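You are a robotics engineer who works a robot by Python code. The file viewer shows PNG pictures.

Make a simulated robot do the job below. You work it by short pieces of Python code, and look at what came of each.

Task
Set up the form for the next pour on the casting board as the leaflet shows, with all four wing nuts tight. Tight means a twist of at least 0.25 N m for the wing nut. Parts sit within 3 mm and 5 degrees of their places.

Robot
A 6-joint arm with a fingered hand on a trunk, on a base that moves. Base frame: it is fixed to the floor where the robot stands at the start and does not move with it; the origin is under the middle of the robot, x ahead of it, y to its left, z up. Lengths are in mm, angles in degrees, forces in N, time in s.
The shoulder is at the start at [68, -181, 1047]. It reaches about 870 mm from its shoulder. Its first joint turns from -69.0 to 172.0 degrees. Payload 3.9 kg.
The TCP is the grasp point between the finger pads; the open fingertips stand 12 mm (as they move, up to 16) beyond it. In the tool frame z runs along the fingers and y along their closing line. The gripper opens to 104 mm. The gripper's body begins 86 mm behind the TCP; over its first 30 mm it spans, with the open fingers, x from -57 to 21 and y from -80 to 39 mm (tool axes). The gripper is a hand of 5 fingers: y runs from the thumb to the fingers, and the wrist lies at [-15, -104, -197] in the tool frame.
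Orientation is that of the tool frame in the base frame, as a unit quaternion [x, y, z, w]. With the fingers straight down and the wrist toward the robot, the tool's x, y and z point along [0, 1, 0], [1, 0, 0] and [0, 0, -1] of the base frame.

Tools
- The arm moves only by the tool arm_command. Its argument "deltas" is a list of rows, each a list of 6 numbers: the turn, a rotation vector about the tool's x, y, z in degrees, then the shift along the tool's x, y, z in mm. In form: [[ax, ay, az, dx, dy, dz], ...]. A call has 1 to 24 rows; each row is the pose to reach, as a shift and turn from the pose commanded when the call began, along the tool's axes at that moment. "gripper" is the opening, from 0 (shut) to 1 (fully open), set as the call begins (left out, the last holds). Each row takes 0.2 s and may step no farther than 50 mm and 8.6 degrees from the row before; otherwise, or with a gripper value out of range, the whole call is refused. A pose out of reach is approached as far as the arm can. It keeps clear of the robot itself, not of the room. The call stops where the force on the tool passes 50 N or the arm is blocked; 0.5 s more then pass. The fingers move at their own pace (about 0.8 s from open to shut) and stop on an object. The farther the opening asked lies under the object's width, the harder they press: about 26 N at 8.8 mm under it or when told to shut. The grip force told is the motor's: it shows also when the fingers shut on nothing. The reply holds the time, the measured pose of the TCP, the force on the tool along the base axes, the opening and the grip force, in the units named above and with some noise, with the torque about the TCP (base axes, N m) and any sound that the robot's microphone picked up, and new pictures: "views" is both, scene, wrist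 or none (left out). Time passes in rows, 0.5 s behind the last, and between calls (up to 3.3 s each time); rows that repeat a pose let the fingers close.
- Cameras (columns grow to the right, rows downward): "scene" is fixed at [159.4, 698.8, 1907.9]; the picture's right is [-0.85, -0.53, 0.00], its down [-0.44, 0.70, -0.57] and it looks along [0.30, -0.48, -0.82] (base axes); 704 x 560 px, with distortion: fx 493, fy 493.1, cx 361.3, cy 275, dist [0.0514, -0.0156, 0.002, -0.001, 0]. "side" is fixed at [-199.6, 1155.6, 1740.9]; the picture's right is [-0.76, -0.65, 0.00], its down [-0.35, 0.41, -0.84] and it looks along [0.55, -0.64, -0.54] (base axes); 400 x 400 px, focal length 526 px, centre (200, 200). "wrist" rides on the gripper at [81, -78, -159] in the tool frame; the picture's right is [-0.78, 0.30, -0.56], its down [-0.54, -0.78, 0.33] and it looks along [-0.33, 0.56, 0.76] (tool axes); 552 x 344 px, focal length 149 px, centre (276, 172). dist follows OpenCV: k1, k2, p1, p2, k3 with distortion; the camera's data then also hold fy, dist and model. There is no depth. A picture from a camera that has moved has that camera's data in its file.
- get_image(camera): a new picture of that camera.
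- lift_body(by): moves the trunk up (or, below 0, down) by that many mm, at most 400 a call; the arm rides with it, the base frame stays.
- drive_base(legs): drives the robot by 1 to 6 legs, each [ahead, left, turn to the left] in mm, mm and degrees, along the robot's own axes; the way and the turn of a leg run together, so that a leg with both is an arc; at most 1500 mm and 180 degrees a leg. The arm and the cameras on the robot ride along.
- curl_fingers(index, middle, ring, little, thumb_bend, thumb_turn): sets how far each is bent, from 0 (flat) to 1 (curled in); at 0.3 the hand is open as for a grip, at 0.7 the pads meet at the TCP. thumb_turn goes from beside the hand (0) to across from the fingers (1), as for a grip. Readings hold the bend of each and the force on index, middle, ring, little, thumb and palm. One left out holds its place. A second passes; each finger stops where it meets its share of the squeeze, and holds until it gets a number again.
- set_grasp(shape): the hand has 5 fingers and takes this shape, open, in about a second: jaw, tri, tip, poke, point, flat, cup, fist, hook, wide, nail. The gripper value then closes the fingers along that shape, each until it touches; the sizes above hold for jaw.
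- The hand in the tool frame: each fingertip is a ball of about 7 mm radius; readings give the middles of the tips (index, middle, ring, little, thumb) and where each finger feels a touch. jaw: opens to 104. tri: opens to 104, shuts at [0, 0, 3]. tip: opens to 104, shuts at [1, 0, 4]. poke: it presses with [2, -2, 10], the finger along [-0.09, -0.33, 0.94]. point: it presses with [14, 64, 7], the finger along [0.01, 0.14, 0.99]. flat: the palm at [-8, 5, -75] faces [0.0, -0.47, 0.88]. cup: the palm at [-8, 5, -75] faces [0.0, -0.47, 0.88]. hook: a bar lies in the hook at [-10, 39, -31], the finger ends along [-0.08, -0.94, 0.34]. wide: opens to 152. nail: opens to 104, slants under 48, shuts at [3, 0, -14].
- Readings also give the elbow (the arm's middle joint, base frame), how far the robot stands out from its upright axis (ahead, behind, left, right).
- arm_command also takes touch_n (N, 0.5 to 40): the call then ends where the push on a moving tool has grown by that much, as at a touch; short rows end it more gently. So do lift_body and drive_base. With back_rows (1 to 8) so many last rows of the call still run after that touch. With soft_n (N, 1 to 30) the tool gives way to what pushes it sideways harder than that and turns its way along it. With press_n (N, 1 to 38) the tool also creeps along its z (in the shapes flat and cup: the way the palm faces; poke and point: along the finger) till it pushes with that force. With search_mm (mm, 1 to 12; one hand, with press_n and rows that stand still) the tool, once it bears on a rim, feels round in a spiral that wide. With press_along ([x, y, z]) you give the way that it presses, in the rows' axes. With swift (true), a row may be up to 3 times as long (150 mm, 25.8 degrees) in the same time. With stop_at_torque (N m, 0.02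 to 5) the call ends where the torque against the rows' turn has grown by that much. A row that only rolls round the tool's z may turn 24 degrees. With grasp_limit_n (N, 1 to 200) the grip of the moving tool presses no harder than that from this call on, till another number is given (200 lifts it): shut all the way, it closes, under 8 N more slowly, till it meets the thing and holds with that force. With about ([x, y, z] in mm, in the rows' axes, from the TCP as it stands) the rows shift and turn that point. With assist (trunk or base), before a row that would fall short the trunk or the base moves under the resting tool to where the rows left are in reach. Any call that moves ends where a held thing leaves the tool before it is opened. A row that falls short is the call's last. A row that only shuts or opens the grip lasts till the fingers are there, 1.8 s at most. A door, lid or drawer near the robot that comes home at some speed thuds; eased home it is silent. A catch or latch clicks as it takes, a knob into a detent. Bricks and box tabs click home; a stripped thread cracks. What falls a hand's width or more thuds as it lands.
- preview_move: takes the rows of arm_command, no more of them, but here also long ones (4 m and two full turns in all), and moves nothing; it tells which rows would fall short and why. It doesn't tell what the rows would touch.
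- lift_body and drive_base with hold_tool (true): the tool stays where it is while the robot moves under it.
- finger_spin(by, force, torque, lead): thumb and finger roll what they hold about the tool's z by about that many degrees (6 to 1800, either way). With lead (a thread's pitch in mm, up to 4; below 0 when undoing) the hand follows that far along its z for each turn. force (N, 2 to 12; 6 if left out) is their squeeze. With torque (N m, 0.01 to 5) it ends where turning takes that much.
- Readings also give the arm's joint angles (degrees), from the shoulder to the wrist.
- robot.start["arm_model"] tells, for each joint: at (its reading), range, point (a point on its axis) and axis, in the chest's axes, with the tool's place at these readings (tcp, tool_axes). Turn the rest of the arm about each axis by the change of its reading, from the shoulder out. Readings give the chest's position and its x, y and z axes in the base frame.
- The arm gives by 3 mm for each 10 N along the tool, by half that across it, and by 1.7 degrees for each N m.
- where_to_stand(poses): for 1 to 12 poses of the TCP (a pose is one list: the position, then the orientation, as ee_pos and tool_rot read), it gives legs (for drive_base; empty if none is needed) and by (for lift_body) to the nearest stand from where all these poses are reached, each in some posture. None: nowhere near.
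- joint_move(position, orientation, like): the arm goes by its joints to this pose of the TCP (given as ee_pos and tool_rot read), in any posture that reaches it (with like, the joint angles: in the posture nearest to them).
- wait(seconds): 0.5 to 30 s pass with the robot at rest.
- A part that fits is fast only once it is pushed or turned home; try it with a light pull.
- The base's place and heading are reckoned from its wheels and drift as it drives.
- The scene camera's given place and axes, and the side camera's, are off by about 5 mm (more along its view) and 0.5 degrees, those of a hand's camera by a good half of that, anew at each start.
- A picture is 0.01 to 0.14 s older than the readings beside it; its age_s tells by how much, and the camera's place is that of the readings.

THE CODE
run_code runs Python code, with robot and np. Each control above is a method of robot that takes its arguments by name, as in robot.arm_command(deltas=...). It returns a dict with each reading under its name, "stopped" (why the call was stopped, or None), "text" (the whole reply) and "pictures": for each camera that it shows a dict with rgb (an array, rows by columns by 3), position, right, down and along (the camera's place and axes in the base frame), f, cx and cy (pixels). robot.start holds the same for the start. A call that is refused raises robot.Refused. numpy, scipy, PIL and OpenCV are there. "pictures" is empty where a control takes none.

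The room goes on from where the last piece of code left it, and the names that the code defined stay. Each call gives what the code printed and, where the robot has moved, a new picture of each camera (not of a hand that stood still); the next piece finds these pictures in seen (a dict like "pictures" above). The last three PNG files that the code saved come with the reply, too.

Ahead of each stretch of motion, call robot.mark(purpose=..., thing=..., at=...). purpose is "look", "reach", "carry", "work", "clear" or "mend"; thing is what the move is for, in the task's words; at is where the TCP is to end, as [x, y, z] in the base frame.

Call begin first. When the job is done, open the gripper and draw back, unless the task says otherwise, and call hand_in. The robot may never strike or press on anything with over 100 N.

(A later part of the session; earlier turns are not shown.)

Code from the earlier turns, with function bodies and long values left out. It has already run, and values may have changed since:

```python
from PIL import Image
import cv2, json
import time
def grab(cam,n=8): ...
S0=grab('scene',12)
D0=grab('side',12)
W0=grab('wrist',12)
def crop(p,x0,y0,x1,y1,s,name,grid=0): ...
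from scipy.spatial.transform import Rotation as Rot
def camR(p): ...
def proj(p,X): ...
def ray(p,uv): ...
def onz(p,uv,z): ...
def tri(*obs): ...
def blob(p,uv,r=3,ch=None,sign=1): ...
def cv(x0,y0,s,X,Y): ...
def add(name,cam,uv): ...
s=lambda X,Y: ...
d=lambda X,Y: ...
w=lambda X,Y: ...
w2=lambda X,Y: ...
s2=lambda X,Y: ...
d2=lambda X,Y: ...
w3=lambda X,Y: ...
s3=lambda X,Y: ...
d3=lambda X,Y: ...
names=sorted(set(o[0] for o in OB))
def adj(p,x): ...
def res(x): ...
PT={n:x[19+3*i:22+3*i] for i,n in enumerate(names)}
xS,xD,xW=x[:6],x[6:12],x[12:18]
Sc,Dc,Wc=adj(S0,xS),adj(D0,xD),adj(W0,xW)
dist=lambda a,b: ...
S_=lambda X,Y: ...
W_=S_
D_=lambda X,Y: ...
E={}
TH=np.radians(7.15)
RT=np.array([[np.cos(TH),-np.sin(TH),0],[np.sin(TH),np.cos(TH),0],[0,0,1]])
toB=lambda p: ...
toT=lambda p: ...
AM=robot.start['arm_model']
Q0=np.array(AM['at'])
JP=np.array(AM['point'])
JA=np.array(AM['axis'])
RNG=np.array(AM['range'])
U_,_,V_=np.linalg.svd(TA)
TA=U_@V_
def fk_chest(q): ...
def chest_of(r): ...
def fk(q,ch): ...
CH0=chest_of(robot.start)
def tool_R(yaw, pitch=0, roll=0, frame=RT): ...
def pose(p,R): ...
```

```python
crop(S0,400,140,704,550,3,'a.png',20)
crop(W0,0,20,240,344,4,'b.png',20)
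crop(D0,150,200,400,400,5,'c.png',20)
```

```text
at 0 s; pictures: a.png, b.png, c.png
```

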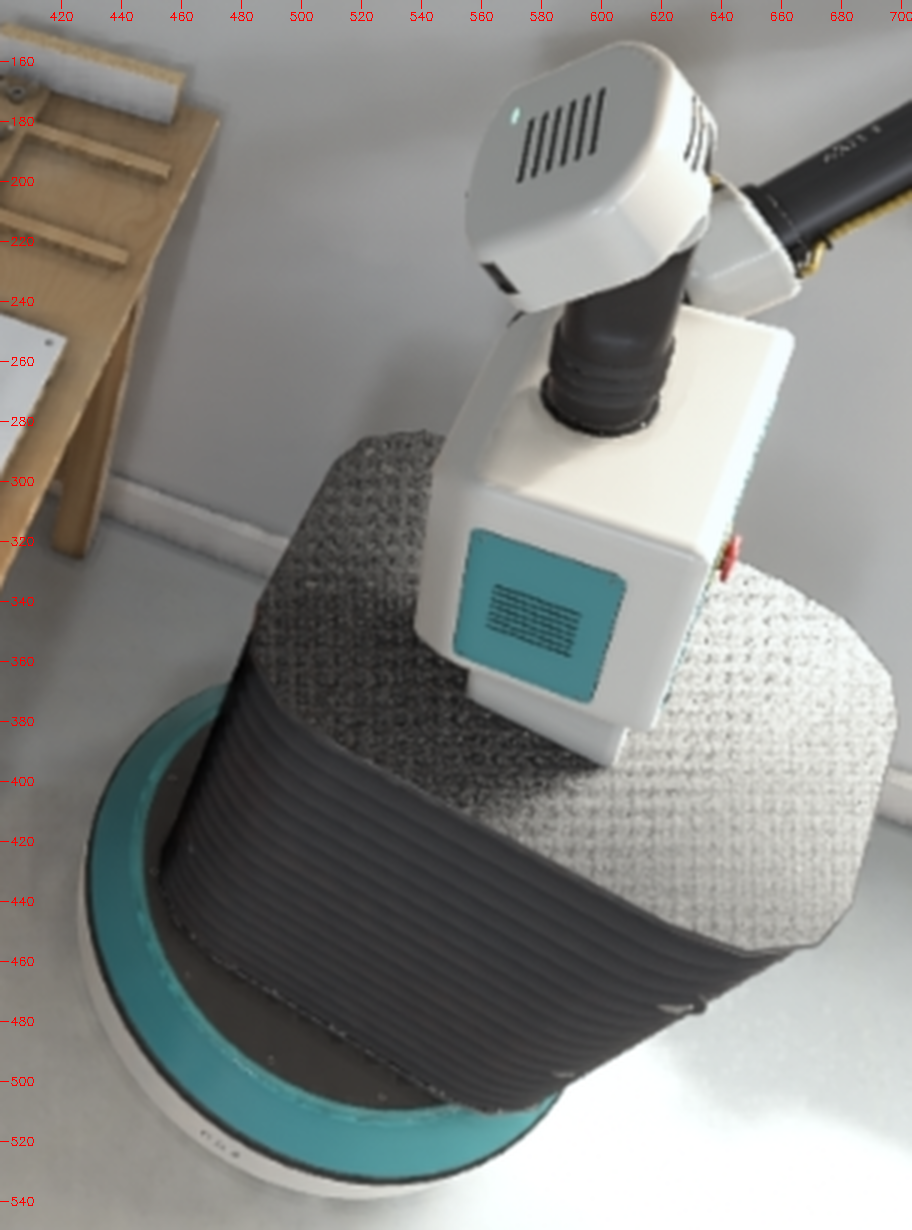

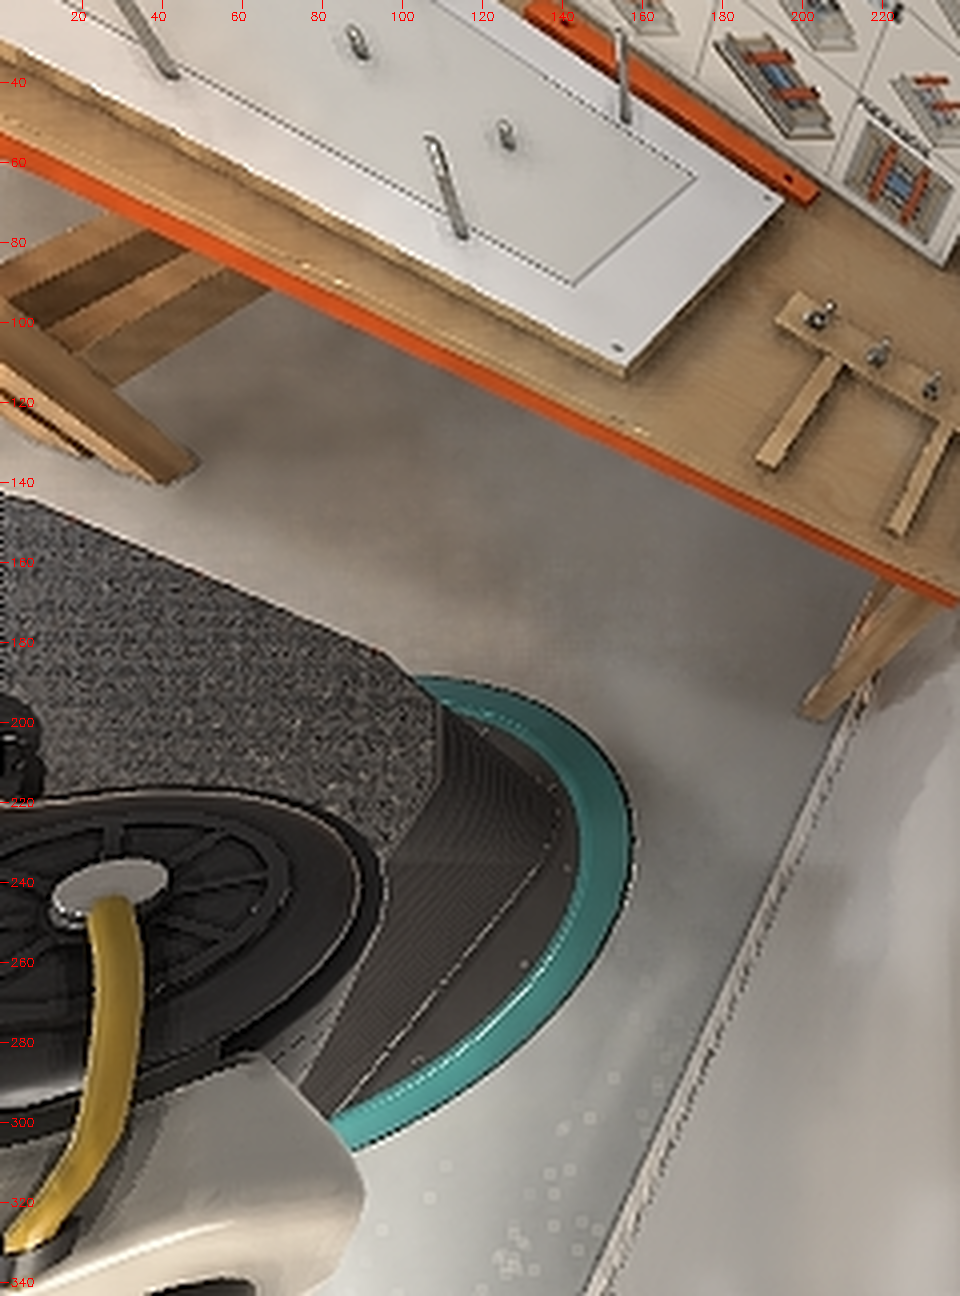

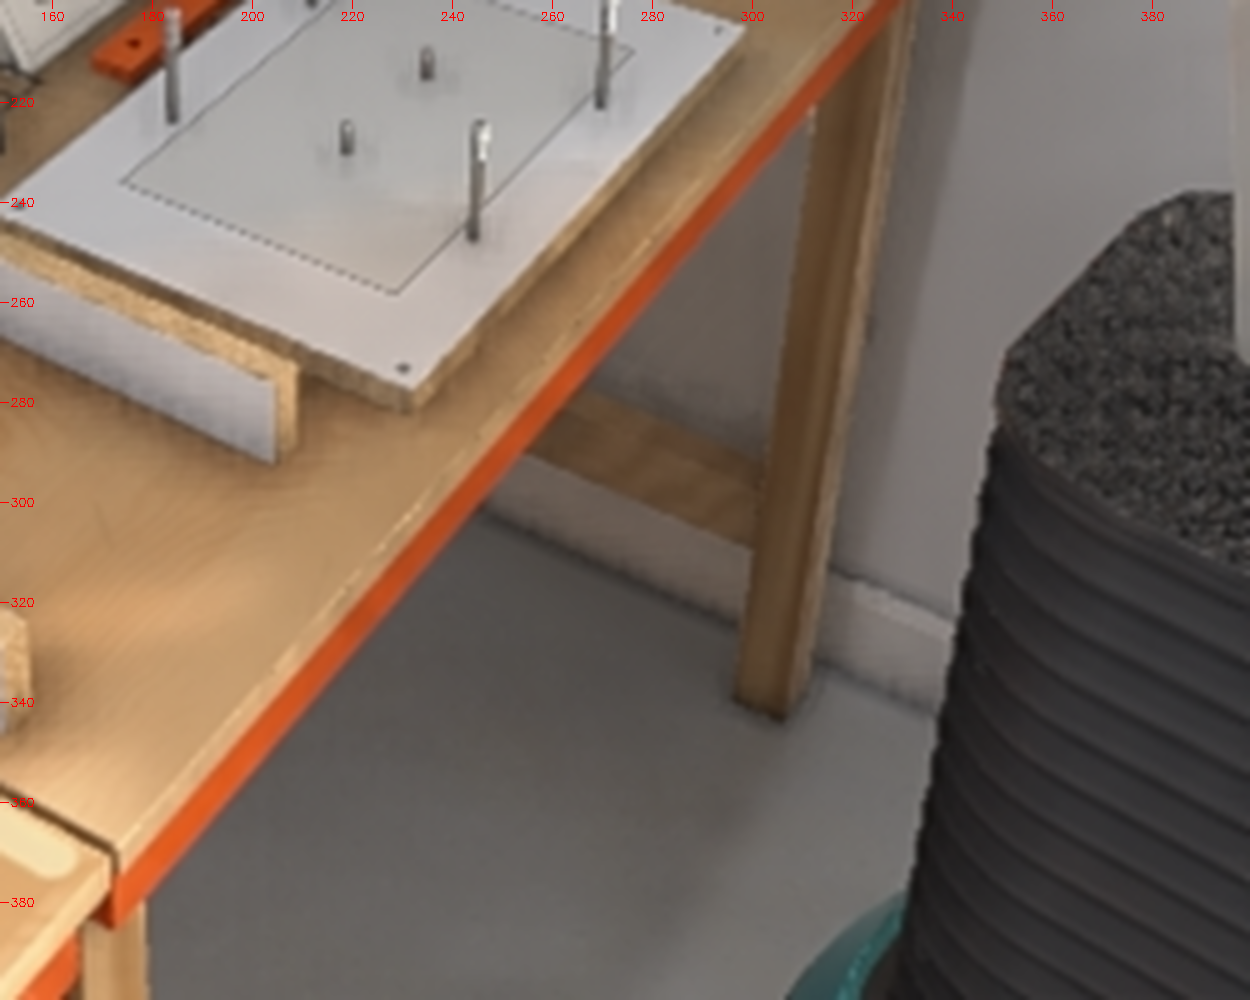

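```python
a=lambda X,Y: cv(400,140,3,X,Y); b=lambda X,Y: cv(0,20,4,X,Y); c=lambda X,Y: cv(150,200,5,X,Y)
print(tri((Sc,a(333,462)),(Wc,b(385,653)),(Dc,c(1137,222))))
print(tri((Sc,a(360,438)),(Wc,b(440,705)),(Dc,c(1187,191))))
print(tri((Sc,a(257,610)),(Wc,b(35,497)),(Dc,c(1005,353))))
for z in (770,):
  for q in [(333,462),(360,438),(425,431),(257,610),(252,660),(285,710),(690,935),(755,953),(818,945),(855,900),(895,720),(890,675),(840,615)]: print(q,onz(Sc,a(*q),z))
print('legs',toT(onz(Wc,b(160,485),0)),toT(onz(Wc,b(200,463),0)),toT(onz(Wc,b(820,718),0)),toT(onz(Dc,c(783,720),0)),toT(onz(Dc,c(735,703),0)))
print(robot.preview_move(deltas=[[0,0,0,400,400,300]])['text'])
print(robot.preview_move(deltas=[[0,0,0,100,500,300]])['text'])
print(robot.preview_move(deltas=[[0,0,0,100,600,300]])['text'])
```

```text
(array([201.76, -83.35, 828.12]), [[0.04, 0.63], [0.16, 0.36], [-0.3, -0.58]])
(array([ 190.06, -123.58,  828.49]), [[1.38, -0.5], [0.45, -0.95], [-0.39, 0.74]])
(array([201.71,  78.64, 830.69]), [[-0.51, -1.08], [-1.87, 0.65], [-0.36, 0.42]])
(333, 462) [ 205.04 -127.16  770.  ]
(360, 438) [ 194.4  -164.47  770.  ]
(425, 431) [ 147.53 -202.94  770.  ]
(257, 610) [201.9   45.96 770.  ]
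(252, 660) [186.62  90.51 770.  ]
(285, 710) [146.14 116.77 770.  ]
(690, 935) [-172.12  120.6   770.  ]
(755, 953) [-214.44  108.14  770.  ]
(818, 945) [-250.82   77.78  770.  ]
(855, 900) [-266.11   29.62  770.  ]
(895, 720) [-262.01 -134.73  770.  ]
(890, 675) [-250.85 -173.23  770.  ]
(840, 615) [-205.76 -208.01  770.  ]
legs [433.8  535.68   0.  ] [484.1  528.64   0.  ] [ 439.99 -431.14    0.  ] [ 436.63 -395.03    0.  ] [ 479.24 -389.68    0.  ]
would fall short: row 1 (row 1: joint 2 at its end (1 is at the shoulder); short by 555.0 mm and 0.0 degrees; the last pose is in reach with the trunk moved by 250.0 mm; with assist the robot looks for a place from which the rows are in reach)
fingertips at the last pose, as now bent (base frame): [[687.0, 32.0, 915.0], [688.0, 15.0, 914.0], [688.0, -2.0, 918.0], [686.0, -17.0, 937.0], [570.0, 26.0, 916.0]]
would fall short: row 1 (row 1: joint 2 at its end (1 is at the shoulder); short by 296.0 mm and 0.0 degrees; another posture of the arm reaches the last pose; with assist the robot looks for a place from which the rows are in reach)
fingertips at the last pose, as now bent (base frame): [[787.0, -268.0, 916.0], [788.0, -285.0, 915.0], [788.0, -302.0, 919.0], [786.0, -317.0, 938.0], [670.0, -274.0, 916.0]]
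would fall short: row 1 (row 1: joint 2 at its end (1 is at the shoulder); short by 421.0 mm and 0.0 degrees; no clear posture reaches the last pose from here; it does with the base 100.0 mm ahead and 0.0 to the left; it does with the tool turned by [0.0, -30.0, 0.0] degrees about the base axes; with assist the robot looks for a place from which the rows are in reach)
fingertips at the last pose, as now bent (base frame): [[887.0, -268.0, 916.0], [888.0, -285.0, 915.0], [888.0, -302.0, 919.0], [886.0, -317.0, 938.0], [770.0, -274.0, 917.0]]
at 0 s; pictures: scene, wrist, side
```

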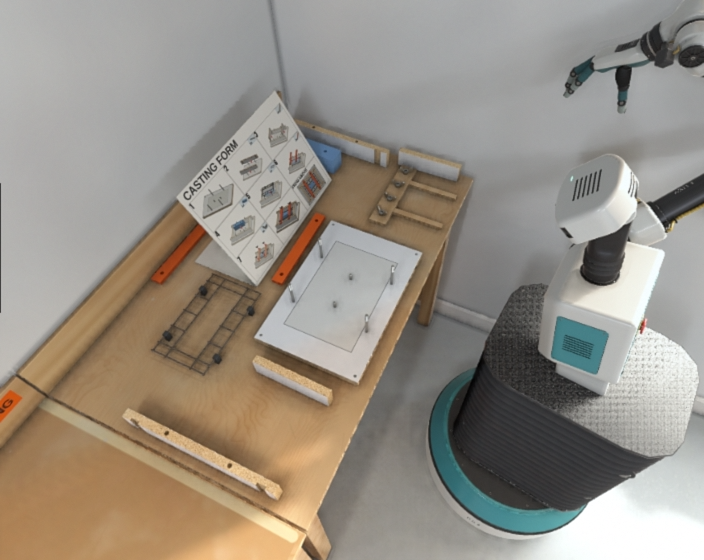

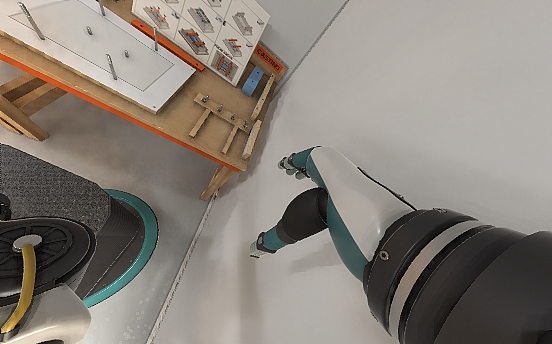

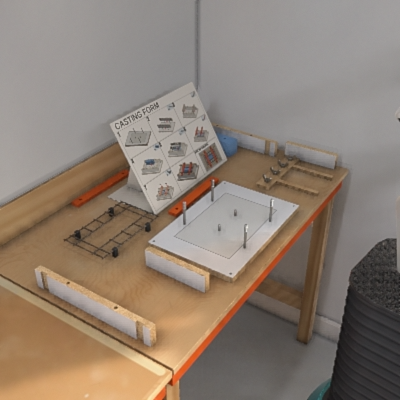

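```python
IDX=[0,1,3,4,5,6]
JAu=[a/np.linalg.norm(a) if np.linalg.norm(a)>0 else a for a in JA]
KK=[np.array([[0,-a[2],a[1]],[a[2],0,-a[0]],[-a[1],a[0],0]]) for a in JAu]; KK2=[k@k for k in KK]; I3=np.eye(3); TCP0=np.array(AM['tcp'])
def fk_chest(q):
    R=I3; t=np.zeros(3); pts=np.zeros((7,3)); axs=np.zeros((7,3))
    for i in range(7):
        pts[i]=R@JP[i]+t; axs[i]=R@JAu[i]
        if i==2: continue
        th=np.radians(q[i]-Q0[i]); Ri=I3+np.sin(th)*KK[i]+(1-np.cos(th))*KK2[i]
        t=t+R@(JP[i]-Ri@JP[i]); R=R@Ri
    return R@TCP0+t, R@TA, pts, axs
def rv(R): return cv2.Rodrigues(np.ascontiguousarray(R))[0].ravel()
def ik(p,R,ch,q0,it=40):
    pc=ch[1].T@(np.array(p,float)-ch[0]); Rc=ch[1].T@R; q=np.array(q0,float)
    for k in range(it):
        P,Rr,pts,axs=fk_chest(q); e=np.r_[pc-P,200*rv(Rc@Rr.T)]
        if np.linalg.norm(e)<.2: return q,0.
        J=np.vstack([np.cross(axs[IDX],P-pts[IDX]).T,200*axs[IDX].T])
        dq=np.degrees(np.linalg.solve(J.T@J+25*np.eye(6),J.T@e)); m=np.abs(dq).max()
        if m>25: dq*=25/m
        q[IDX]+=dq; q=np.clip(q,RNG[:,0],RNG[:,1])
    return q,np.linalg.norm(e)
SEEDS=[np.array(s,float) for s in [(30,20,0,70,90,0,0),(30,20,0,70,-90,0,0),(30,20,0,70,0,60,0),(30,20,0,70,0,-60,0),(30,40,0,70,140,-60,0),(30,40,0,70,-140,60,0),(30,40,0,70,60,-60,90),(30,40,0,70,-60,60,-90),(30,40,0,70,60,60,-90),(30,40,0,70,-60,-60,90)]]
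def ik_all(p,R,ch,seeds=SEEDS):
    out=[]
    for s_ in seeds:
        q,e=ik(p,R,ch,s_)
        if e<1 and not any(np.abs(q-o).max()<3 for o in out): out.append(q)
    return out
def chest_at(U,V,hd,lift,pitch=12.8,cx=29.2):
    Rb=Rot.from_euler('z',hd,degrees=True).as_matrix()
    return np.array([U,V,0])+Rb@np.array([cx,0,1055+lift]), Rb@Rot.from_euler('y',pitch,degrees=True).as_matrix()
TR=lambda yaw,pitch=0,roll=0: tool_R(yaw,pitch,roll,I3)
KEY={'wL':((658,558,888),90),'near':((473,90,906),0),'nearUp':((473,90,990),0),'wR':((839,-397,888),-90),'far':((672,90,906),0),'eR':((538,-421,888),-90),'eRp':((572,-59,906),-90),'eL':((567,347,888),90),'eLp':((572,238,906),90),'eL-':((567,347,888),-90),'eLp-':((572,238,906),-90),'blue':((850,-317,885),90),'blue-':((850,-317,885),-90),'mid':((572,90,900),0),'mesh':((825,300,875),0),'bar1':((746,3,860),0),'barP':((572,165,930),90),'barP-':((572,15,930),-90),'n1':((593,-195,880),0),'n4':((593,-375,880),0),'bar2':((1023,220,862),0)}
t0=time.time()
for st in [(150,100,30,280),(150,100,60,280),(150,250,30,280),(150,-100,30,280)]:
    ch=chest_at(*st); print('stand',st,'shoulder',fk(Q0,ch)[2][1])
    for k,(p,y) in KEY.items():
        so=ik_all(p,TR(y),ch)
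        print('  ',k,[ (q.round(0).astype(int).tolist(),fk(q,ch)[2][3].round(0).astype(int).tolist()) for q in so])
print(time.time()-t0)
```

```text
stand (150, 100, 30, 280) shoulder [ 297.94  -19.89 1327.79]
   wL []
   near []
   nearUp []
   wR [([56, 46, 0, 11, -6, -61, 88], [573, -136, 1182])]
   far [([7, -2, 0, 118, -19, -80, 27], [292, -12, 996])]
   eR []
   eRp []
   eL [([22, -6, 0, 95, -154, 85, 122], [354, 50, 1008])]
   eLp [([15, -11, 0, 119, 21, -101, -54], [300, 56, 1004]), ([15, 13, 0, 106, -136, 86, 128], [374, -65, 1008])]
   eL- []
   eLp- []
   blue []
   blue- [([43, 41, 0, 38, -2, -80, 95], [538, -135, 1129])]
   mid [([-8, -20, 0, 129, -30, -71, 17], [170, 39, 1027])]
   mesh [([48, -12, 0, 53, -34, -61, 44], [448, 144, 1080]), ([47, 1, 0, 65, 162, 68, -148], [483, 82, 1071])]
   bar1 [([6, 22, 0, 105, 0, -68, 39], [357, -133, 1021]), ([7, 46, 0, 101, -158, 63, -137], [422, -225, 1098])]
   barP [([8, 8, 0, 131, 40, -100, -41], [327, -61, 999]), ([9, 31, 0, 112, -120, 80, 133], [395, -162, 1044])]
   barP- []
   n1 []
   n4 []
   bar2 []
stand (150, 100, 60, 280) shoulder [ 338.06   70.14 1327.79]
   wL [([44, 5, 0, 73, 24, -72, -32], [461, 224, 1060]), ([45, 17, 0, 59, -140, 64, 136], [521, 187, 1076])]
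   near [([-48, -16, 0, 143, -39, -59, 58], [129, -112, 1145])]
   nearUp []
   wR []
   far []
   eR []
   eRp []
   eL [([1, 21, 0, 124, 33, -74, -17], [423, -20, 1020]), ([2, 43, 0, 107, -125, 57, 158], [525, -58, 1085])]
   eLp []
   eL- []
   eLp- []
   blue []
   blue- [([-34, 74, 0, 24, -91, 54, -90], [590, -129, 1244]), ([-52, 79, 0, 55, 84, -48, 124], [598, -130, 1275])]
   mid [([-47, 35, 0, 139, -21, -76, 97], [393, -216, 1168])]
   mesh [([22, 26, 0, 85, -6, -76, 61], [504, 65, 1040])]
   bar1 []
   barP []
   barP- []
   n1 []
   n4 []
   bar2 []
stand (150, 250, 30, 280) shoulder [ 297.94  130.11 1327.79]
   wL [([41, -19, 0, 75, 12, -82, -53], [395, 312, 1068]), ([42, -5, 0, 66, -152, 76, 119], [446, 247, 1054])]
   near [([-51, 18, 0, 143, -23, -55, 57], [116, -93, 1161])]
   nearUp []
   wR []
   far [([-22, 51, 0, 126, 6, -63, 68], [346, -140, 1140]), ([-21, 85, 0, 119, -154, 52, -94], [471, -151, 1289])]
   eR []
   eRp []
   eL [([9, -3, 0, 122, 30, -97, -51], [297, 145, 996]), ([10, 21, 0, 107, -129, 80, 127], [368, 34, 1017])]
   eLp [([-6, 37, 0, 132, 58, -75, -35], [349, -71, 1068]), ([-4, 49, 0, 110, -105, 62, 127], [394, -102, 1111]), ([-52, 145, 0, 131, 127, 29, -44], [616, 93, 1415])]
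   eL- []
   eLp- []
   blue []
   blue- []
   mid [([-39, 44, 0, 136, -10, -62, 74], [266, -152, 1156]), ([-61, 86, 0, 134, -19, -62, 126], [452, -162, 1294])]
   mesh [([33, 2, 0, 80, -16, -68, 32], [430, 189, 1029])]
   bar1 [([-19, 58, 0, 103, 16, -42, 65], [382, -148, 1166]), ([-18, 76, 0, 91, -140, 32, -123], [447, -155, 1246])]
   barP []
   barP- [([-47, 129, 0, 118, -106, 61, 1], [595, 4, 1407]), ([-11, 71, 0, 122, -137, 111, -32], [440, -149, 1218])]
   n1 []
   n4 []
   bar2 []
stand (150, -100, 30, 280) shoulder [ 297.94 -219.89 1327.79]
   wL []
   near []
   nearUp []
   wR [([38, 32, 0, 58, -7, -96, 102], [514, -300, 1089])]
   far [([22, -13, 0, 106, 150, 82, -156], [333, -114, 1015])]
   eR []
   eRp []
   eL []
   eLp [([32, -16, 0, 82, -164, 82, 123], [369, -75, 1037])]
   eL- []
   eLp- []
   blue []
   blue- [([45, 23, 0, 52, -16, -98, 104], [527, -239, 1088])]
   mid []
   mesh []
   bar1 [([25, -10, 0, 87, -29, -68, 33], [356, -119, 1016])]
   barP [([27, -8, 0, 97, -157, 91, 125], [368, -126, 1017])]
   barP- []
   n1 [([-17, 10, 0, 130, -13, -70, 39], [212, -340, 1030])]
   n4 []
   bar2 []
4.996123790740967
at 0 s; pictures: none, as the robot has not moved
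```

```python
KKa=np.array(KK); KK2a=np.array(KK2); JAa=np.array(JAu)
def bfk(q):
    N=len(q); R=np.tile(I3,(N,1,1)); t=np.zeros((N,3)); pts=np.zeros((N,7,3)); axs=np.zeros((N,7,3))
    for i in range(7):
        pts[:,i]=R@JP[i]+t; axs[:,i]=R@JAa[i]
        if i==2: continue
        th=np.radians(q[:,i]-Q0[i])[:,None,None]; Ri=I3+np.sin(th)*KKa[i]+(1-np.cos(th))*KK2a[i]
        t=t+np.einsum('nij,nj->ni',R,JP[i]-Ri@JP[i]); R=R@Ri
    return R@TCP0+t,R@TA,pts,axs
def bik(pc,Rc,q0,it=30):
    q=np.array(q0,float).copy(); act=np.arange(len(q)); err=np.full(len(q),1e9)
    for k in range(it):
        P,Rr,pts,axs=bfk(q[act]); e=np.c_[pc[act]-P,200*Rot.from_matrix(Rc[act]@Rr.transpose(0,2,1)).as_rotvec()]
        n=np.linalg.norm(e,axis=1); err[act]=n; keep=n>.3
        if k>=14: keep&=n<60
        act=act[keep]
        if len(act)==0: break
        P,pts,axs,e=P[keep],pts[keep][:,IDX],axs[keep][:,IDX],e[keep]
        Jt=np.concatenate([np.cross(axs,P[:,None]-pts),200*axs],2)
        dq=np.degrees(np.linalg.solve(Jt@Jt.transpose(0,2,1)+25*np.eye(6),(Jt@e[...,None]))[...,0]); m=np.abs(dq).max(1,keepdims=True); dq*=np.minimum(1,28/m)
        qq=q[act]; qq[:,IDX]+=dq; q[act]=np.clip(qq,RNG[:,0],RNG[:,1])
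    return q,err
def sdbox(P,lo,hi):
    c=(np.array(lo)+hi)/2; h=(np.array(hi)-np.array(lo))/2; d=np.abs(P-c)-h
    return np.linalg.norm(np.maximum(d,0),axis=-1)+np.minimum(d.max(-1),0)
LF0=np.array([785.,0,853]); LFd=np.array([932.5-785,0,1115-853.]); LFL=np.linalg.norm(LFd); LFd/=LFL; LFn=np.array([LFd[2],0,-LFd[0]])
def sd_leaf(P):
    Q=P-LF0; L=np.stack([Q@LFd,Q[...,1],Q@LFn],-1)
    return sdbox(L,[0,-264,0],[LFL,160,5])
def sd_env(P,top=950):
    return np.minimum.reduce([sdbox(P,[402,-450,0],[1050,1500,top]),P[...,1]+495,1062-P[...,0],sd_leaf(P)])
def arm_spheres(pts):  # (N,7,3)-> centres, radii
    sh,el,wr,w7=pts[:,1],pts[:,3],pts[:,5],pts[:,6]; f0=pts[:,4]
    C=[sh+(el-sh)*t for t in(.4,.7,1)]+[f0,(f0+wr)/2,wr,w7]
    return np.stack(C,1),np.array([45,45,55,45,45,50,45.])
def sd_self(Pb,lift):  # in the robot's own frame
    sk=sdbox(Pb,[-190,-115,0],[157,115,829+lift-45])-45
    chest=sdbox(Pb,[-70,-110,829+lift],[110,110,1140+lift]); head=sdbox(Pb,[-40,-80,1140+lift],[170,80,1400+lift])
    return np.minimum.reduce([sk,chest,head])
def stand_gap(U,V,hd):
    c=np.array([[202,83],[190,122],[150,157],[-170,157],[-215,122],[-232,83]],float); c=np.r_[c,c*[1,-1]]
    h=np.radians(hd); return 402-(U+ (np.cos(h)[...,None]*c[:,0]-np.sin(h)[...,None]*c[:,1]).max(-1))
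def eval_pose(p,R,ST,seeds=None,pitch=12.8,cx=29.2):
    # ST (N,4): U,V,heading,lift -> score (N,seeds), q
    if seeds is None: seeds=SEEDS
    N=len(ST); Rb=Rot.from_euler('z',ST[:,2:3],degrees=True).as_matrix(); B=np.c_[ST[:,:2],np.zeros(N)]
    Rp=Rot.from_euler('y',pitch,degrees=True).as_matrix(); cb=np.c_[np.full(N,cx),np.zeros(N),1055+ST[:,3]]
    pb=np.einsum('nji,nj->ni',Rb,np.array(p,float)-B); pc=(pb-cb)@Rp; Rc=Rp.T@Rb.transpose(0,2,1)@R
    wc=pc+Rc@np.array([-15,-104,-197.]); ok=np.where(np.linalg.norm(wc-JP[1],axis=1)<650)[0]
    SC=np.full((N,len(seeds)),-99.); QQ=np.zeros((N,len(seeds),7))
    if len(ok)==0: return SC,QQ
    for j,s_ in enumerate(seeds):
        q,e=bik(pc[ok],Rc[ok],np.tile(s_,(len(ok),1)))
        pts=bfk(q)[2]; ptb=pts@Rp.T+cb[ok][:,None]; C,rad=arm_spheres(ptb)
        selfd=(sd_self(C,ST[ok,3][:,None])-rad)[:,1:].min(1)
        Cw=np.einsum('nij,nkj->nki',Rb[ok],C)+B[ok][:,None]; envd=(sd_env(Cw)-rad).min(1)
        mar=np.minimum(q-RNG[:,0],RNG[:,1]-q)[:,IDX]; mar[:,2]=np.minimum(mar[:,2],q[:,3]-15)
        sing=np.abs(q[:,5])-8
        sc=np.minimum.reduce([mar.min(1),selfd/2,envd/1.5,sing,np.full(len(q),25.)]); sc[e>1]=-99
        SC[ok,j]=sc; QQ[ok,j]=q
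    return SC,QQ
G=np.array([(U,V,h,l) for U in range(-120,221,40) for V in range(-150,401,50) for h in range(-15,91,15) for l in (0,140,280)],float)
G=G[stand_gap(G[:,0],G[:,1],G[:,2])>22]; print(len(G))
SEEDS=[np.array(s,float) for s in [(10,30,0,90,0,-70,40),(10,40,0,90,-140,60,120),(10,40,0,90,-140,60,-120),(10,30,0,90,140,70,-120),(-30,80,0,80,60,-60,100),(-40,110,0,100,-90,60,0),(-40,110,0,100,100,40,-40)]]
t0=time.time(); RES={}
for k,(p,y) in KEY.items():
    RES[k]=eval_pose(p,TR(y),G); sc=RES[k][0].max(1)
    print(k,[(int((sc[G[:,3]==l]>8).sum())) for l in (0,140,280)],G[sc.argmax()],sc.max().round(0),RES[k][1][sc.argmax(),RES[k][0][sc.argmax()].argmax()].round(0))
print(time.time()-t0)
```

```text
2268
Traceback (most recent call last):
  File "code12", line 68, in <module>
    RES[k]=eval_pose(p,TR(y),G); sc=RES[k][0].max(1)
           ~~~~~~~~~^^^^^^^^^^^
  File "code12", line 56, in eval_pose
    selfd=(sd_self(C,ST[ok,3][:,None])-rad)[:,1:].min(1)
           ~~~~~~~^^^^^^^^^^^^^^^^^^^^
  File "code12", line 38, in sd_self
    sk=sdbox(Pb,[-190,-115,0],[157,115,829+lift-45])-45
       ~~~~~^^^^^^^^^^^^^^^^^^^^^^^^^^^^^^^^^^^^^^^^
  File "code12", line 25, in sdbox
    c=(np.array(lo)+hi)/2; h=(np.array(hi)-np.array(lo))/2; d=np.abs(P-c)-h
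       ~~~~~~~~~~~~^~~
ValueError: setting an array element with a sequence. The requested array has an inhomogeneous shape after 1 dimensions. The detected shape was (3,) + inhomogeneous part.
at 0 s; pictures: none, as the robot has not moved
```

```python
def sd_self(Pb,lift):
    Q=Pb.copy(); Q[...,2]-=lift
    sk=sdbox(Q,[-190,-115,-500],[157,115,829-45])-45
    chest=sdbox(Q,[-70,-110,829],[110,110,1140]); head=sdbox(Q,[-40,-80,1140],[170,80,1400])
    return np.minimum.reduce([sk,chest,head])
t0=time.time(); RES={}
for k,(p,y) in KEY.items():
    RES[k]=eval_pose(p,TR(y),G); sc=RES[k][0].max(1)
    print(k,[(int((sc[G[:,3]==l]>8).sum())) for l in (0,140,280)],G[sc.argmax()],sc.max().round(0),RES[k][1][sc.argmax(),RES[k][0][sc.argmax()].argmax()].round(0))
print(time.time()-t0)
```

```text
wL [60, 123, 171] [-120.  250.   75.  140.] 25.0 [ 58.  58.   0.  40.  67. -79. -56.]
near [29, 45, 80] [-120. -150.   75.  280.] 25.0 [ -4.  47.   0. 109.   7. -87.  91.]
nearUp [33, 31, 50] [-120.  -50.   60.    0.] 25.0 [  24.  117.    0.  109.  -97.   84. -101.]
wR [30, 36, 29] [  80. -100.   45.  140.] 23.0 [-37. 110.   0.  71.  91. -69. 131.]
far [77, 114, 214] [-120. -150.   45.  140.] 25.0 [ 70.  10.   0.  46. -17. -75.  39.]
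eR [78, 104, 178] [-120. -100.   30.  140.] 25.0 [-32. 120.   0.  97.  83. -70. 146.]
eRp [61, 92, 165] [-120.  -50.   60.  140.] 25.0 [-26. 112.   0.  72. -84.  86. -41.]
eL [84, 118, 286] [-120. -150.   90.  140.] 25.0 [ 46.  61.   0.  52.  69. -70. -35.]
eLp [104, 128, 286] [-120. -150.   60.  140.] 25.0 [ 67.  27.   0.  55.  42. -85. -42.]
eL- [53, 75, 57] [-120.  200.   75.  140.] 25.0 [-35. 113.   0.  62. -73.  86. -37.]
eLp- [47, 78, 93] [-120.  100.   90.  280.] 25.0 [-32.  86.   0.  50. -88.  81. -40.]
blue [3, 7, 1] [ 120. -100.   45.    0.] 16.0 [-16.  98.   0.  32. -25.  91.  74.]
blue- [0, 0, 0] [ 80.   0.  60. 280.] 2.0 [ 25.  60.   0.  18.  28. -70. 102.]
mid [63, 103, 153] [-120. -150.   45.  140.] 25.0 [ 54.   3.   0.  78. -22. -90.  38.]
mesh [81, 112, 161] [ 40. 300.  45.   0.] 22.0 [ -19.  125.    0.   73.  -77.   39. -133.]
bar1 [68, 119, 221] [   0. -150.   75.  280.] 12.0 [-11.  62.   0.  81.  23. -54.  90.]
barP [106, 138, 276] [-120. -150.   60.  140.] 25.0 [  58.   44.    0.   52. -119.   83.  126.]
barP- [46, 85, 132] [-120. -150.   90.  280.] 25.0 [-25.  86.   0.  50. -92.  87. -40.]
n1 [97, 149, 197] [-120. -150.   30.  280.] 25.0 [ 32.  17.   0.  80.  -1. -66.  29.]
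n4 [76, 120, 140] [-120. -150.   15.  280.] 25.0 [ 39.  19.   0.  71.  11. -61.  10.]
bar2 [0, 0, 0] [120.  50.  90. 140.] -2.0 [-44.  92.   0.  40. 106. -29.  51.]
13.088017702102661
at 0 s; pictures: none, as the robot has not moved
```

```python
def best(keys,n=6,mask=None):
    sc=np.minimum.reduce([RES[k][0].max(1) for k in keys])
    if mask is not None: sc=np.where(mask,sc,-99)
    o=np.argsort(-sc)[:n]; print(keys,int((sc>5).sum()))
    for i in o:
        if sc[i]<0: break
        print('   ',G[i],sc[i].round(0),[RES[k][1][i,RES[k][0][i].argmax()].round(0).astype(int)[IDX].tolist() for k in keys])
best(['wL','near','nearUp']); best(['wR','far']); best(['eR','eRp']); best(['eL','eLp']); best(['eL-','eLp-']); best(['blue','mid']); best(['mesh','mid']); best(['bar1','barP']); best(['bar1','barP-']); best(['n1','n4','near','far'])
```

```text
['wL', 'near', 'nearUp'] 1
    [ 80. 400.   0. 280.] 5.0 [[60, -18, 31, -154, 72, 96], [-11, 67, 118, -142, 47, -143], [-22, 115, 130, -150, 36, -89]]
    [ 40. 250.  15.   0.] 4.0 [[94, -15, 19, -150, 82, 120], [18, 123, 138, -101, 54, -104], [30, 129, 132, -81, 57, -121]]
    [ 40. 350.   0.   0.] 1.0 [[93, -22, 20, -149, 86, 113], [8, 130, 127, -92, 35, -127], [19, 132, 122, -72, 42, -144]]
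['wR', 'far'] 18
    [  80. -100.   75.  280.] 23.0 [[-38, 70, 39, 83, -59, 117], [-33, 103, 105, -138, 57, -53]]
    [80. 50. 45.  0.] 23.0 [[-2, 97, 48, 68, -86, 97], [8, 123, 116, -101, 62, -96]]
    [ 40. -50.  60. 140.] 23.0 [[-38, 92, 40, 93, -67, 107], [6, 88, 109, -131, 79, -96]]
    [120.   0.  60. 280.] 21.0 [[-38, 76, 51, 75, -57, 121], [-14, 42, 123, 0, -84, 84]]
    [120. -50.  60. 280.] 18.0 [[-32, 78, 34, -97, 60, -79], [0, 26, 118, -9, -89, 69]]
    [  80. -150.   75.  280.] 16.0 [[-50, 78, 52, 91, -56, 129], [-4, 46, 110, 7, -87, 91]]
['eR', 'eRp'] 69
    [ 40. 350.  15.   0.] 25.0 [[-13, 102, 46, 80, -64, 73], [0, 119, 93, -96, 89, -67]]
    [-40. 200.  45. 280.] 23.0 [[-43, 73, 45, 76, -41, 105], [-30, 93, 81, -110, 74, -41]]
    [-80. 250.  30.   0.] 22.0 [[1, 94, 40, 66, -75, 77], [-5, 118, 101, 87, -93, 136]]
    [-120.  100.   60.  280.] 20.0 [[-40, 68, 35, 83, -46, 102], [-26, 87, 64, -106, 77, -48]]
    [ 40. 250.  30. 280.] 18.0 [[-34, 78, 34, -95, 41, -104], [-48, 120, 92, -100, 57, -28]]
    [120. 350.  15. 280.] 18.0 [[13, 62, 34, 34, -50, 73], [-3, 69, 102, -146, 96, -62]]
['eL', 'eLp'] 327
    [-120. -100.   75.  140.] 25.0 [[58, 43, 56, 53, -78, -37], [25, 70, 80, 84, -65, -26]]
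    [-40.  50.  45. 280.] 25.0 [[47, 19, 53, -132, 70, 117], [33, 24, 89, 50, -82, -43]]
    [-40.  50.  60. 280.] 25.0 [[29, 32, 85, 52, -71, -34], [6, 58, 99, 74, -54, -28]]
    [-120. -100.   90.  280.] 25.0 [[35, 57, 41, 79, -56, -50], [-13, 71, 44, -39, 44, 99]]
    [-120.    0.   75.  280.] 25.0 [[31, 50, 61, 71, -60, -43], [-6, 76, 76, 109, -39, -47]]
    [120. 350.  30. 280.] 25.0 [[2, 43, 103, -107, 67, 122], [-29, 79, 103, -61, 34, 98]]
['eL-', 'eLp-'] 54
    [-80. 100.  75. 140.] 17.0 [[-49, 130, 58, -52, 83, -36], [-17, 103, 74, -88, 97, -29]]
    [-80. 250.  60. 140.] 15.0 [[-42, 132, 74, -62, 76, -33], [-13, 103, 83, -95, 96, -34]]
    [-120.  250.   60.  140.] 14.0 [[-47, 133, 63, -58, 77, -41], [-25, 112, 73, -85, 87, -41]]
    [120. -50.  90. 140.] 13.0 [[-43, 134, 76, -44, 81, -10], [-14, 102, 96, -77, 99, 6]]
    [-120.  100.   90.  280.] 13.0 [[31, 62, 32, -149, 102, -50], [-32, 86, 50, -88, 81, -40]]
    [-80. 400.  15. 280.] 12.0 [[58, -11, 37, -41, -98, 114], [51, -1, 53, -37, -101, 101]]
['blue', 'mid'] 0
['mesh', 'mid'] 52
    [ 80. 400.  15. 280.] 22.0 [[49, 4, 56, -6, -56, 15], [-28, 68, 118, 14, -42, 67]]
    [ 80. 350.  15. 280.] 22.0 [[51, -1, 52, -12, -55, 19], [-12, 44, 122, 15, -60, 43]]
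    [  0. 200.  30. 140.] 21.0 [[73, 5, 36, -15, -64, 29], [-15, 119, 119, -129, 45, -83]]
    [ 40. 250.  30. 280.] 21.0 [[55, 7, 42, -13, -52, 32], [-19, 48, 123, 7, -63, 64]]
    [ 40. 400.  15. 280.] 19.0 [[61, 5, 34, -6, -47, 15], [-10, 54, 113, 24, -52, 44]]
    [  80. -150.   75.  140.] 17.0 [[70, 28, 32, -16, -71, 56], [-13, 114, 125, -121, 75, -50]]
['bar1', 'barP'] 332
    [   0. -150.   75.  280.] 12.0 [[-11, 62, 81, 23, -54, 90], [-4, 71, 80, -82, 38, 140]]
    [-40. 300.  30. 140.] 12.0 [[35, 54, 69, 40, -63, 15], [20, 76, 101, 105, -75, -50]]
    [  80. -150.   75.  280.] 12.0 [[-25, 84, 88, -142, 50, -77], [-19, 74, 118, 46, -34, 23]]
    [-40. -50.  60. 280.] 12.0 [[14, 48, 71, 18, -55, 59], [12, 54, 100, 70, -61, -25]]
    [-80. 300.  30.   0.] 12.0 [[-37, 130, 58, 142, -27, 6], [-13, 116, 72, -19, 68, 90]]
    [-40. 150.  45. 280.] 12.0 [[15, 50, 67, 29, -47, 39], [1, 67, 102, 90, -54, -43]]
['bar1', 'barP-'] 150
    [   0. -150.   75.  280.] 12.0 [[-11, 62, 81, 23, -54, 90], [-50, 121, 81, -65, 67, -17]]
    [-40. 300.  30. 140.] 12.0 [[35, 54, 69, 40, -63, 15], [-20, 118, 88, -93, 79, -50]]
    [  80. -150.   75.  280.] 12.0 [[-25, 84, 88, -142, 50, -77], [-48, 125, 95, -67, 63, -3]]
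    [-80. 300.  30.   0.] 12.0 [[-37, 130, 58, 142, -27, 6], [-7, 125, 101, 94, -90, 136]]
    [-40. 150.  45. 280.] 12.0 [[15, 50, 67, 29, -47, 39], [-49, 125, 84, -81, 60, -30]]
    [-40. 100.  45. 280.] 12.0 [[21, 44, 68, 21, -51, 39], [-53, 135, 83, -71, 58, -29]]
['n1', 'n4', 'near', 'far'] 1
    [-80. 150.  30. 280.] 18.0 [[-10, 66, 83, 43, -33, 41], [19, 65, 35, 90, -40, -32], [6, 14, 118, -6, -80, 35], [39, 20, 73, 3, -67, 26]]
    [ 40. 250.  15. 280.] 4.0 [[-15, 68, 92, 46, -29, 33], [24, 63, 39, 89, -46, -43], [-8, 50, 129, -160, 70, -132], [26, 12, 97, 2, -74, 16]]
    [-80. 200.  15. 140.] 3.0 [[29, 54, 87, 45, -68, 13], [60, 56, 35, 53, -64, -31], [30, 35, 121, -155, 99, -152], [57, 6, 74, -2, -83, 12]]
    [-80. 100.  30. 280.] 0.0 [[-4, 59, 88, 34, -42, 43], [-4, 70, 60, 83, -28, -3], [-58, 147, 119, 9, -50, 167], [43, 13, 70, -4, -66, 27]]
at 0 s; pictures: none, as the robot has not moved
```

```python
LOG=[]
def show(r,keys=('stopped','t','ee_pos','tool_rot','wrist_force','moment','finger_gap','grasp_force','finger forces','joint angles','robot x, y, heading')):
    global LAST
    LAST=r; LOG.append(r)
    print(' | '.join(f'{k}: {r[k]}' for k in keys if k in r))
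robot.mark(purpose='reach',thing='left side wall of the form',at=toB((658,558,888)).tolist())
r=robot.lift_body(by=280); LAST=r; print(r['text'])
```

```text
t: 4.1
ee_pos: [226.7, -374.1, 1496.7]
tool_rot: [0.707, 0.707, 0.004, 0.0]
wrist_force: [-0.9, -1.1, -0.4]
moment: [-0.02, 0.0, -0.03]
finger_gap: 103.7
grasp_force: 0.1
shape: jaw
bend: [0.3, 0.3, 0.3, 0.3, 0.3, 0.97]
finger forces: [0.0, 0.1, 0.0, 0.0, 0.1, 0.1]
fingertips: [[6.3, 58.2, 3.0], [-10.7, 58.9, 4.4], [-28.8, 59.0, -0.5], [-43.6, 57.4, -19.6], [0.6, -58.9, 2.1]]
joint angles: [45.4, 139.8, 0.0, 116.0, 139.3, -78.3, 16.8]
elbow: [-149.4, -394.0, 1540.4]
trunk travel left (down, up): [-445.0, 12.0]
robot x, y, heading: [2.0, -0.2, 0.1]
stands out: [303.0, 309.0, 294.0, 475.0]
chest position: [-31.2, -4.0, 1338.3]
chest axes: [[1.0, 0.0, 0.0003], [0.0, 1.0, 0.0033], [-0.0003, -0.0033, 1.0]]
at 4 s; pictures: scene, wrist, side
```

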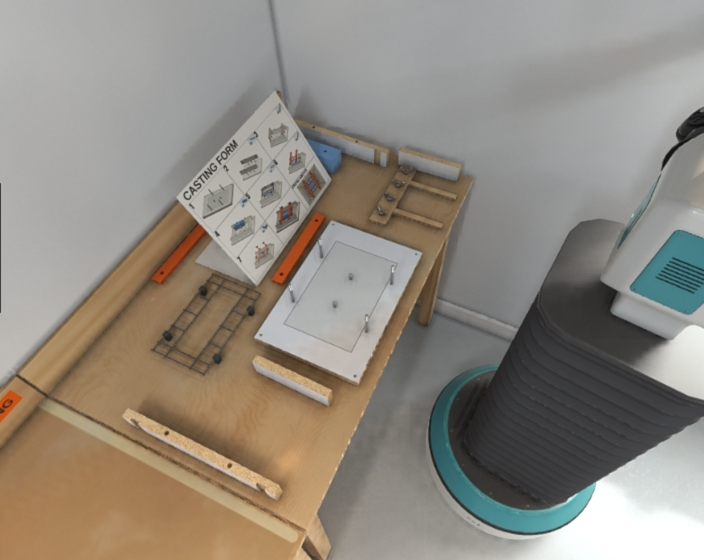

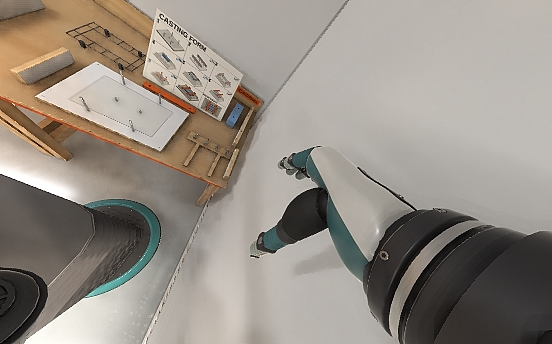

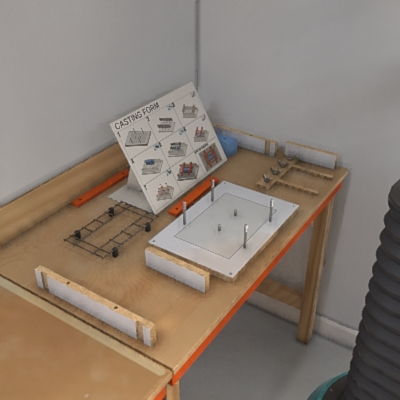

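```python
S1=adj(grab('scene',4),xS); D1=adj(grab('side',4),xD); W1=adj(grab('wrist',8),xW)
CH1=chest_of(LAST); print(fk(np.array(LAST['joint angles']),CH1)[:2])
def draw(p,segs,s=2,name=None,box=None,pts=(),col=(0,255,0)):
    x0,y0,x1,y1=box if box else (0,0,p['rgb'].shape[1],p['rgb'].shape[0])
    c=crop(p,x0,y0,x1,y1,s,None).copy()
    def px(X): 
        uv=proj(p,X); return (((uv-[x0,y0]+.5)*s-.5)*16).round().astype(int)
    for a_,b_ in segs:
        P=np.linspace(a_,b_,8); P=P[((P-p['position'])@camR(p)[2])>20]
        if len(P)<2: continue
        q=px(P)
        if np.abs(q).max()>1e6: continue
        cv2.polylines(c,[q.reshape(-1,1,2).astype(np.int32)],False,col,1,cv2.LINE_AA,4)
    for X in pts:
        q=px(X)[0]; cv2.circle(c,(int(q[0]),int(q[1])),32,(255,0,0),1,cv2.LINE_AA,4)
    if name: Image.fromarray(c).save(name)
    return c
oc=np.array([[202,83],[190,122],[150,157],[-170,157],[-215,122],[-232,83]],float); oc=np.r_[oc,(oc*[1,-1])[::-1]]
segs=[]
for z,dx in ((1110,0),(850,0),(330,0)):
    segs+=[(np.r_[oc[i]+[dx,0],z],np.r_[oc[i-1]+[dx,0],z]) for i in range(12)]
draw(S1,segs,3,'a.png',(400,100,704,560)); draw(D1,segs,3,'b.png',(200,100,400,400)); draw(W1,segs,3,'c.png',(0,0,300,344))
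```

```text
(array([ 226.55, -371.25, 1498.33]), array([[ 0.,  1.,  0.],
       [ 1., -0.,  0.],
       [ 0.,  0., -1.]]))
at 4 s; pictures: a.png, b.png, c.png
```

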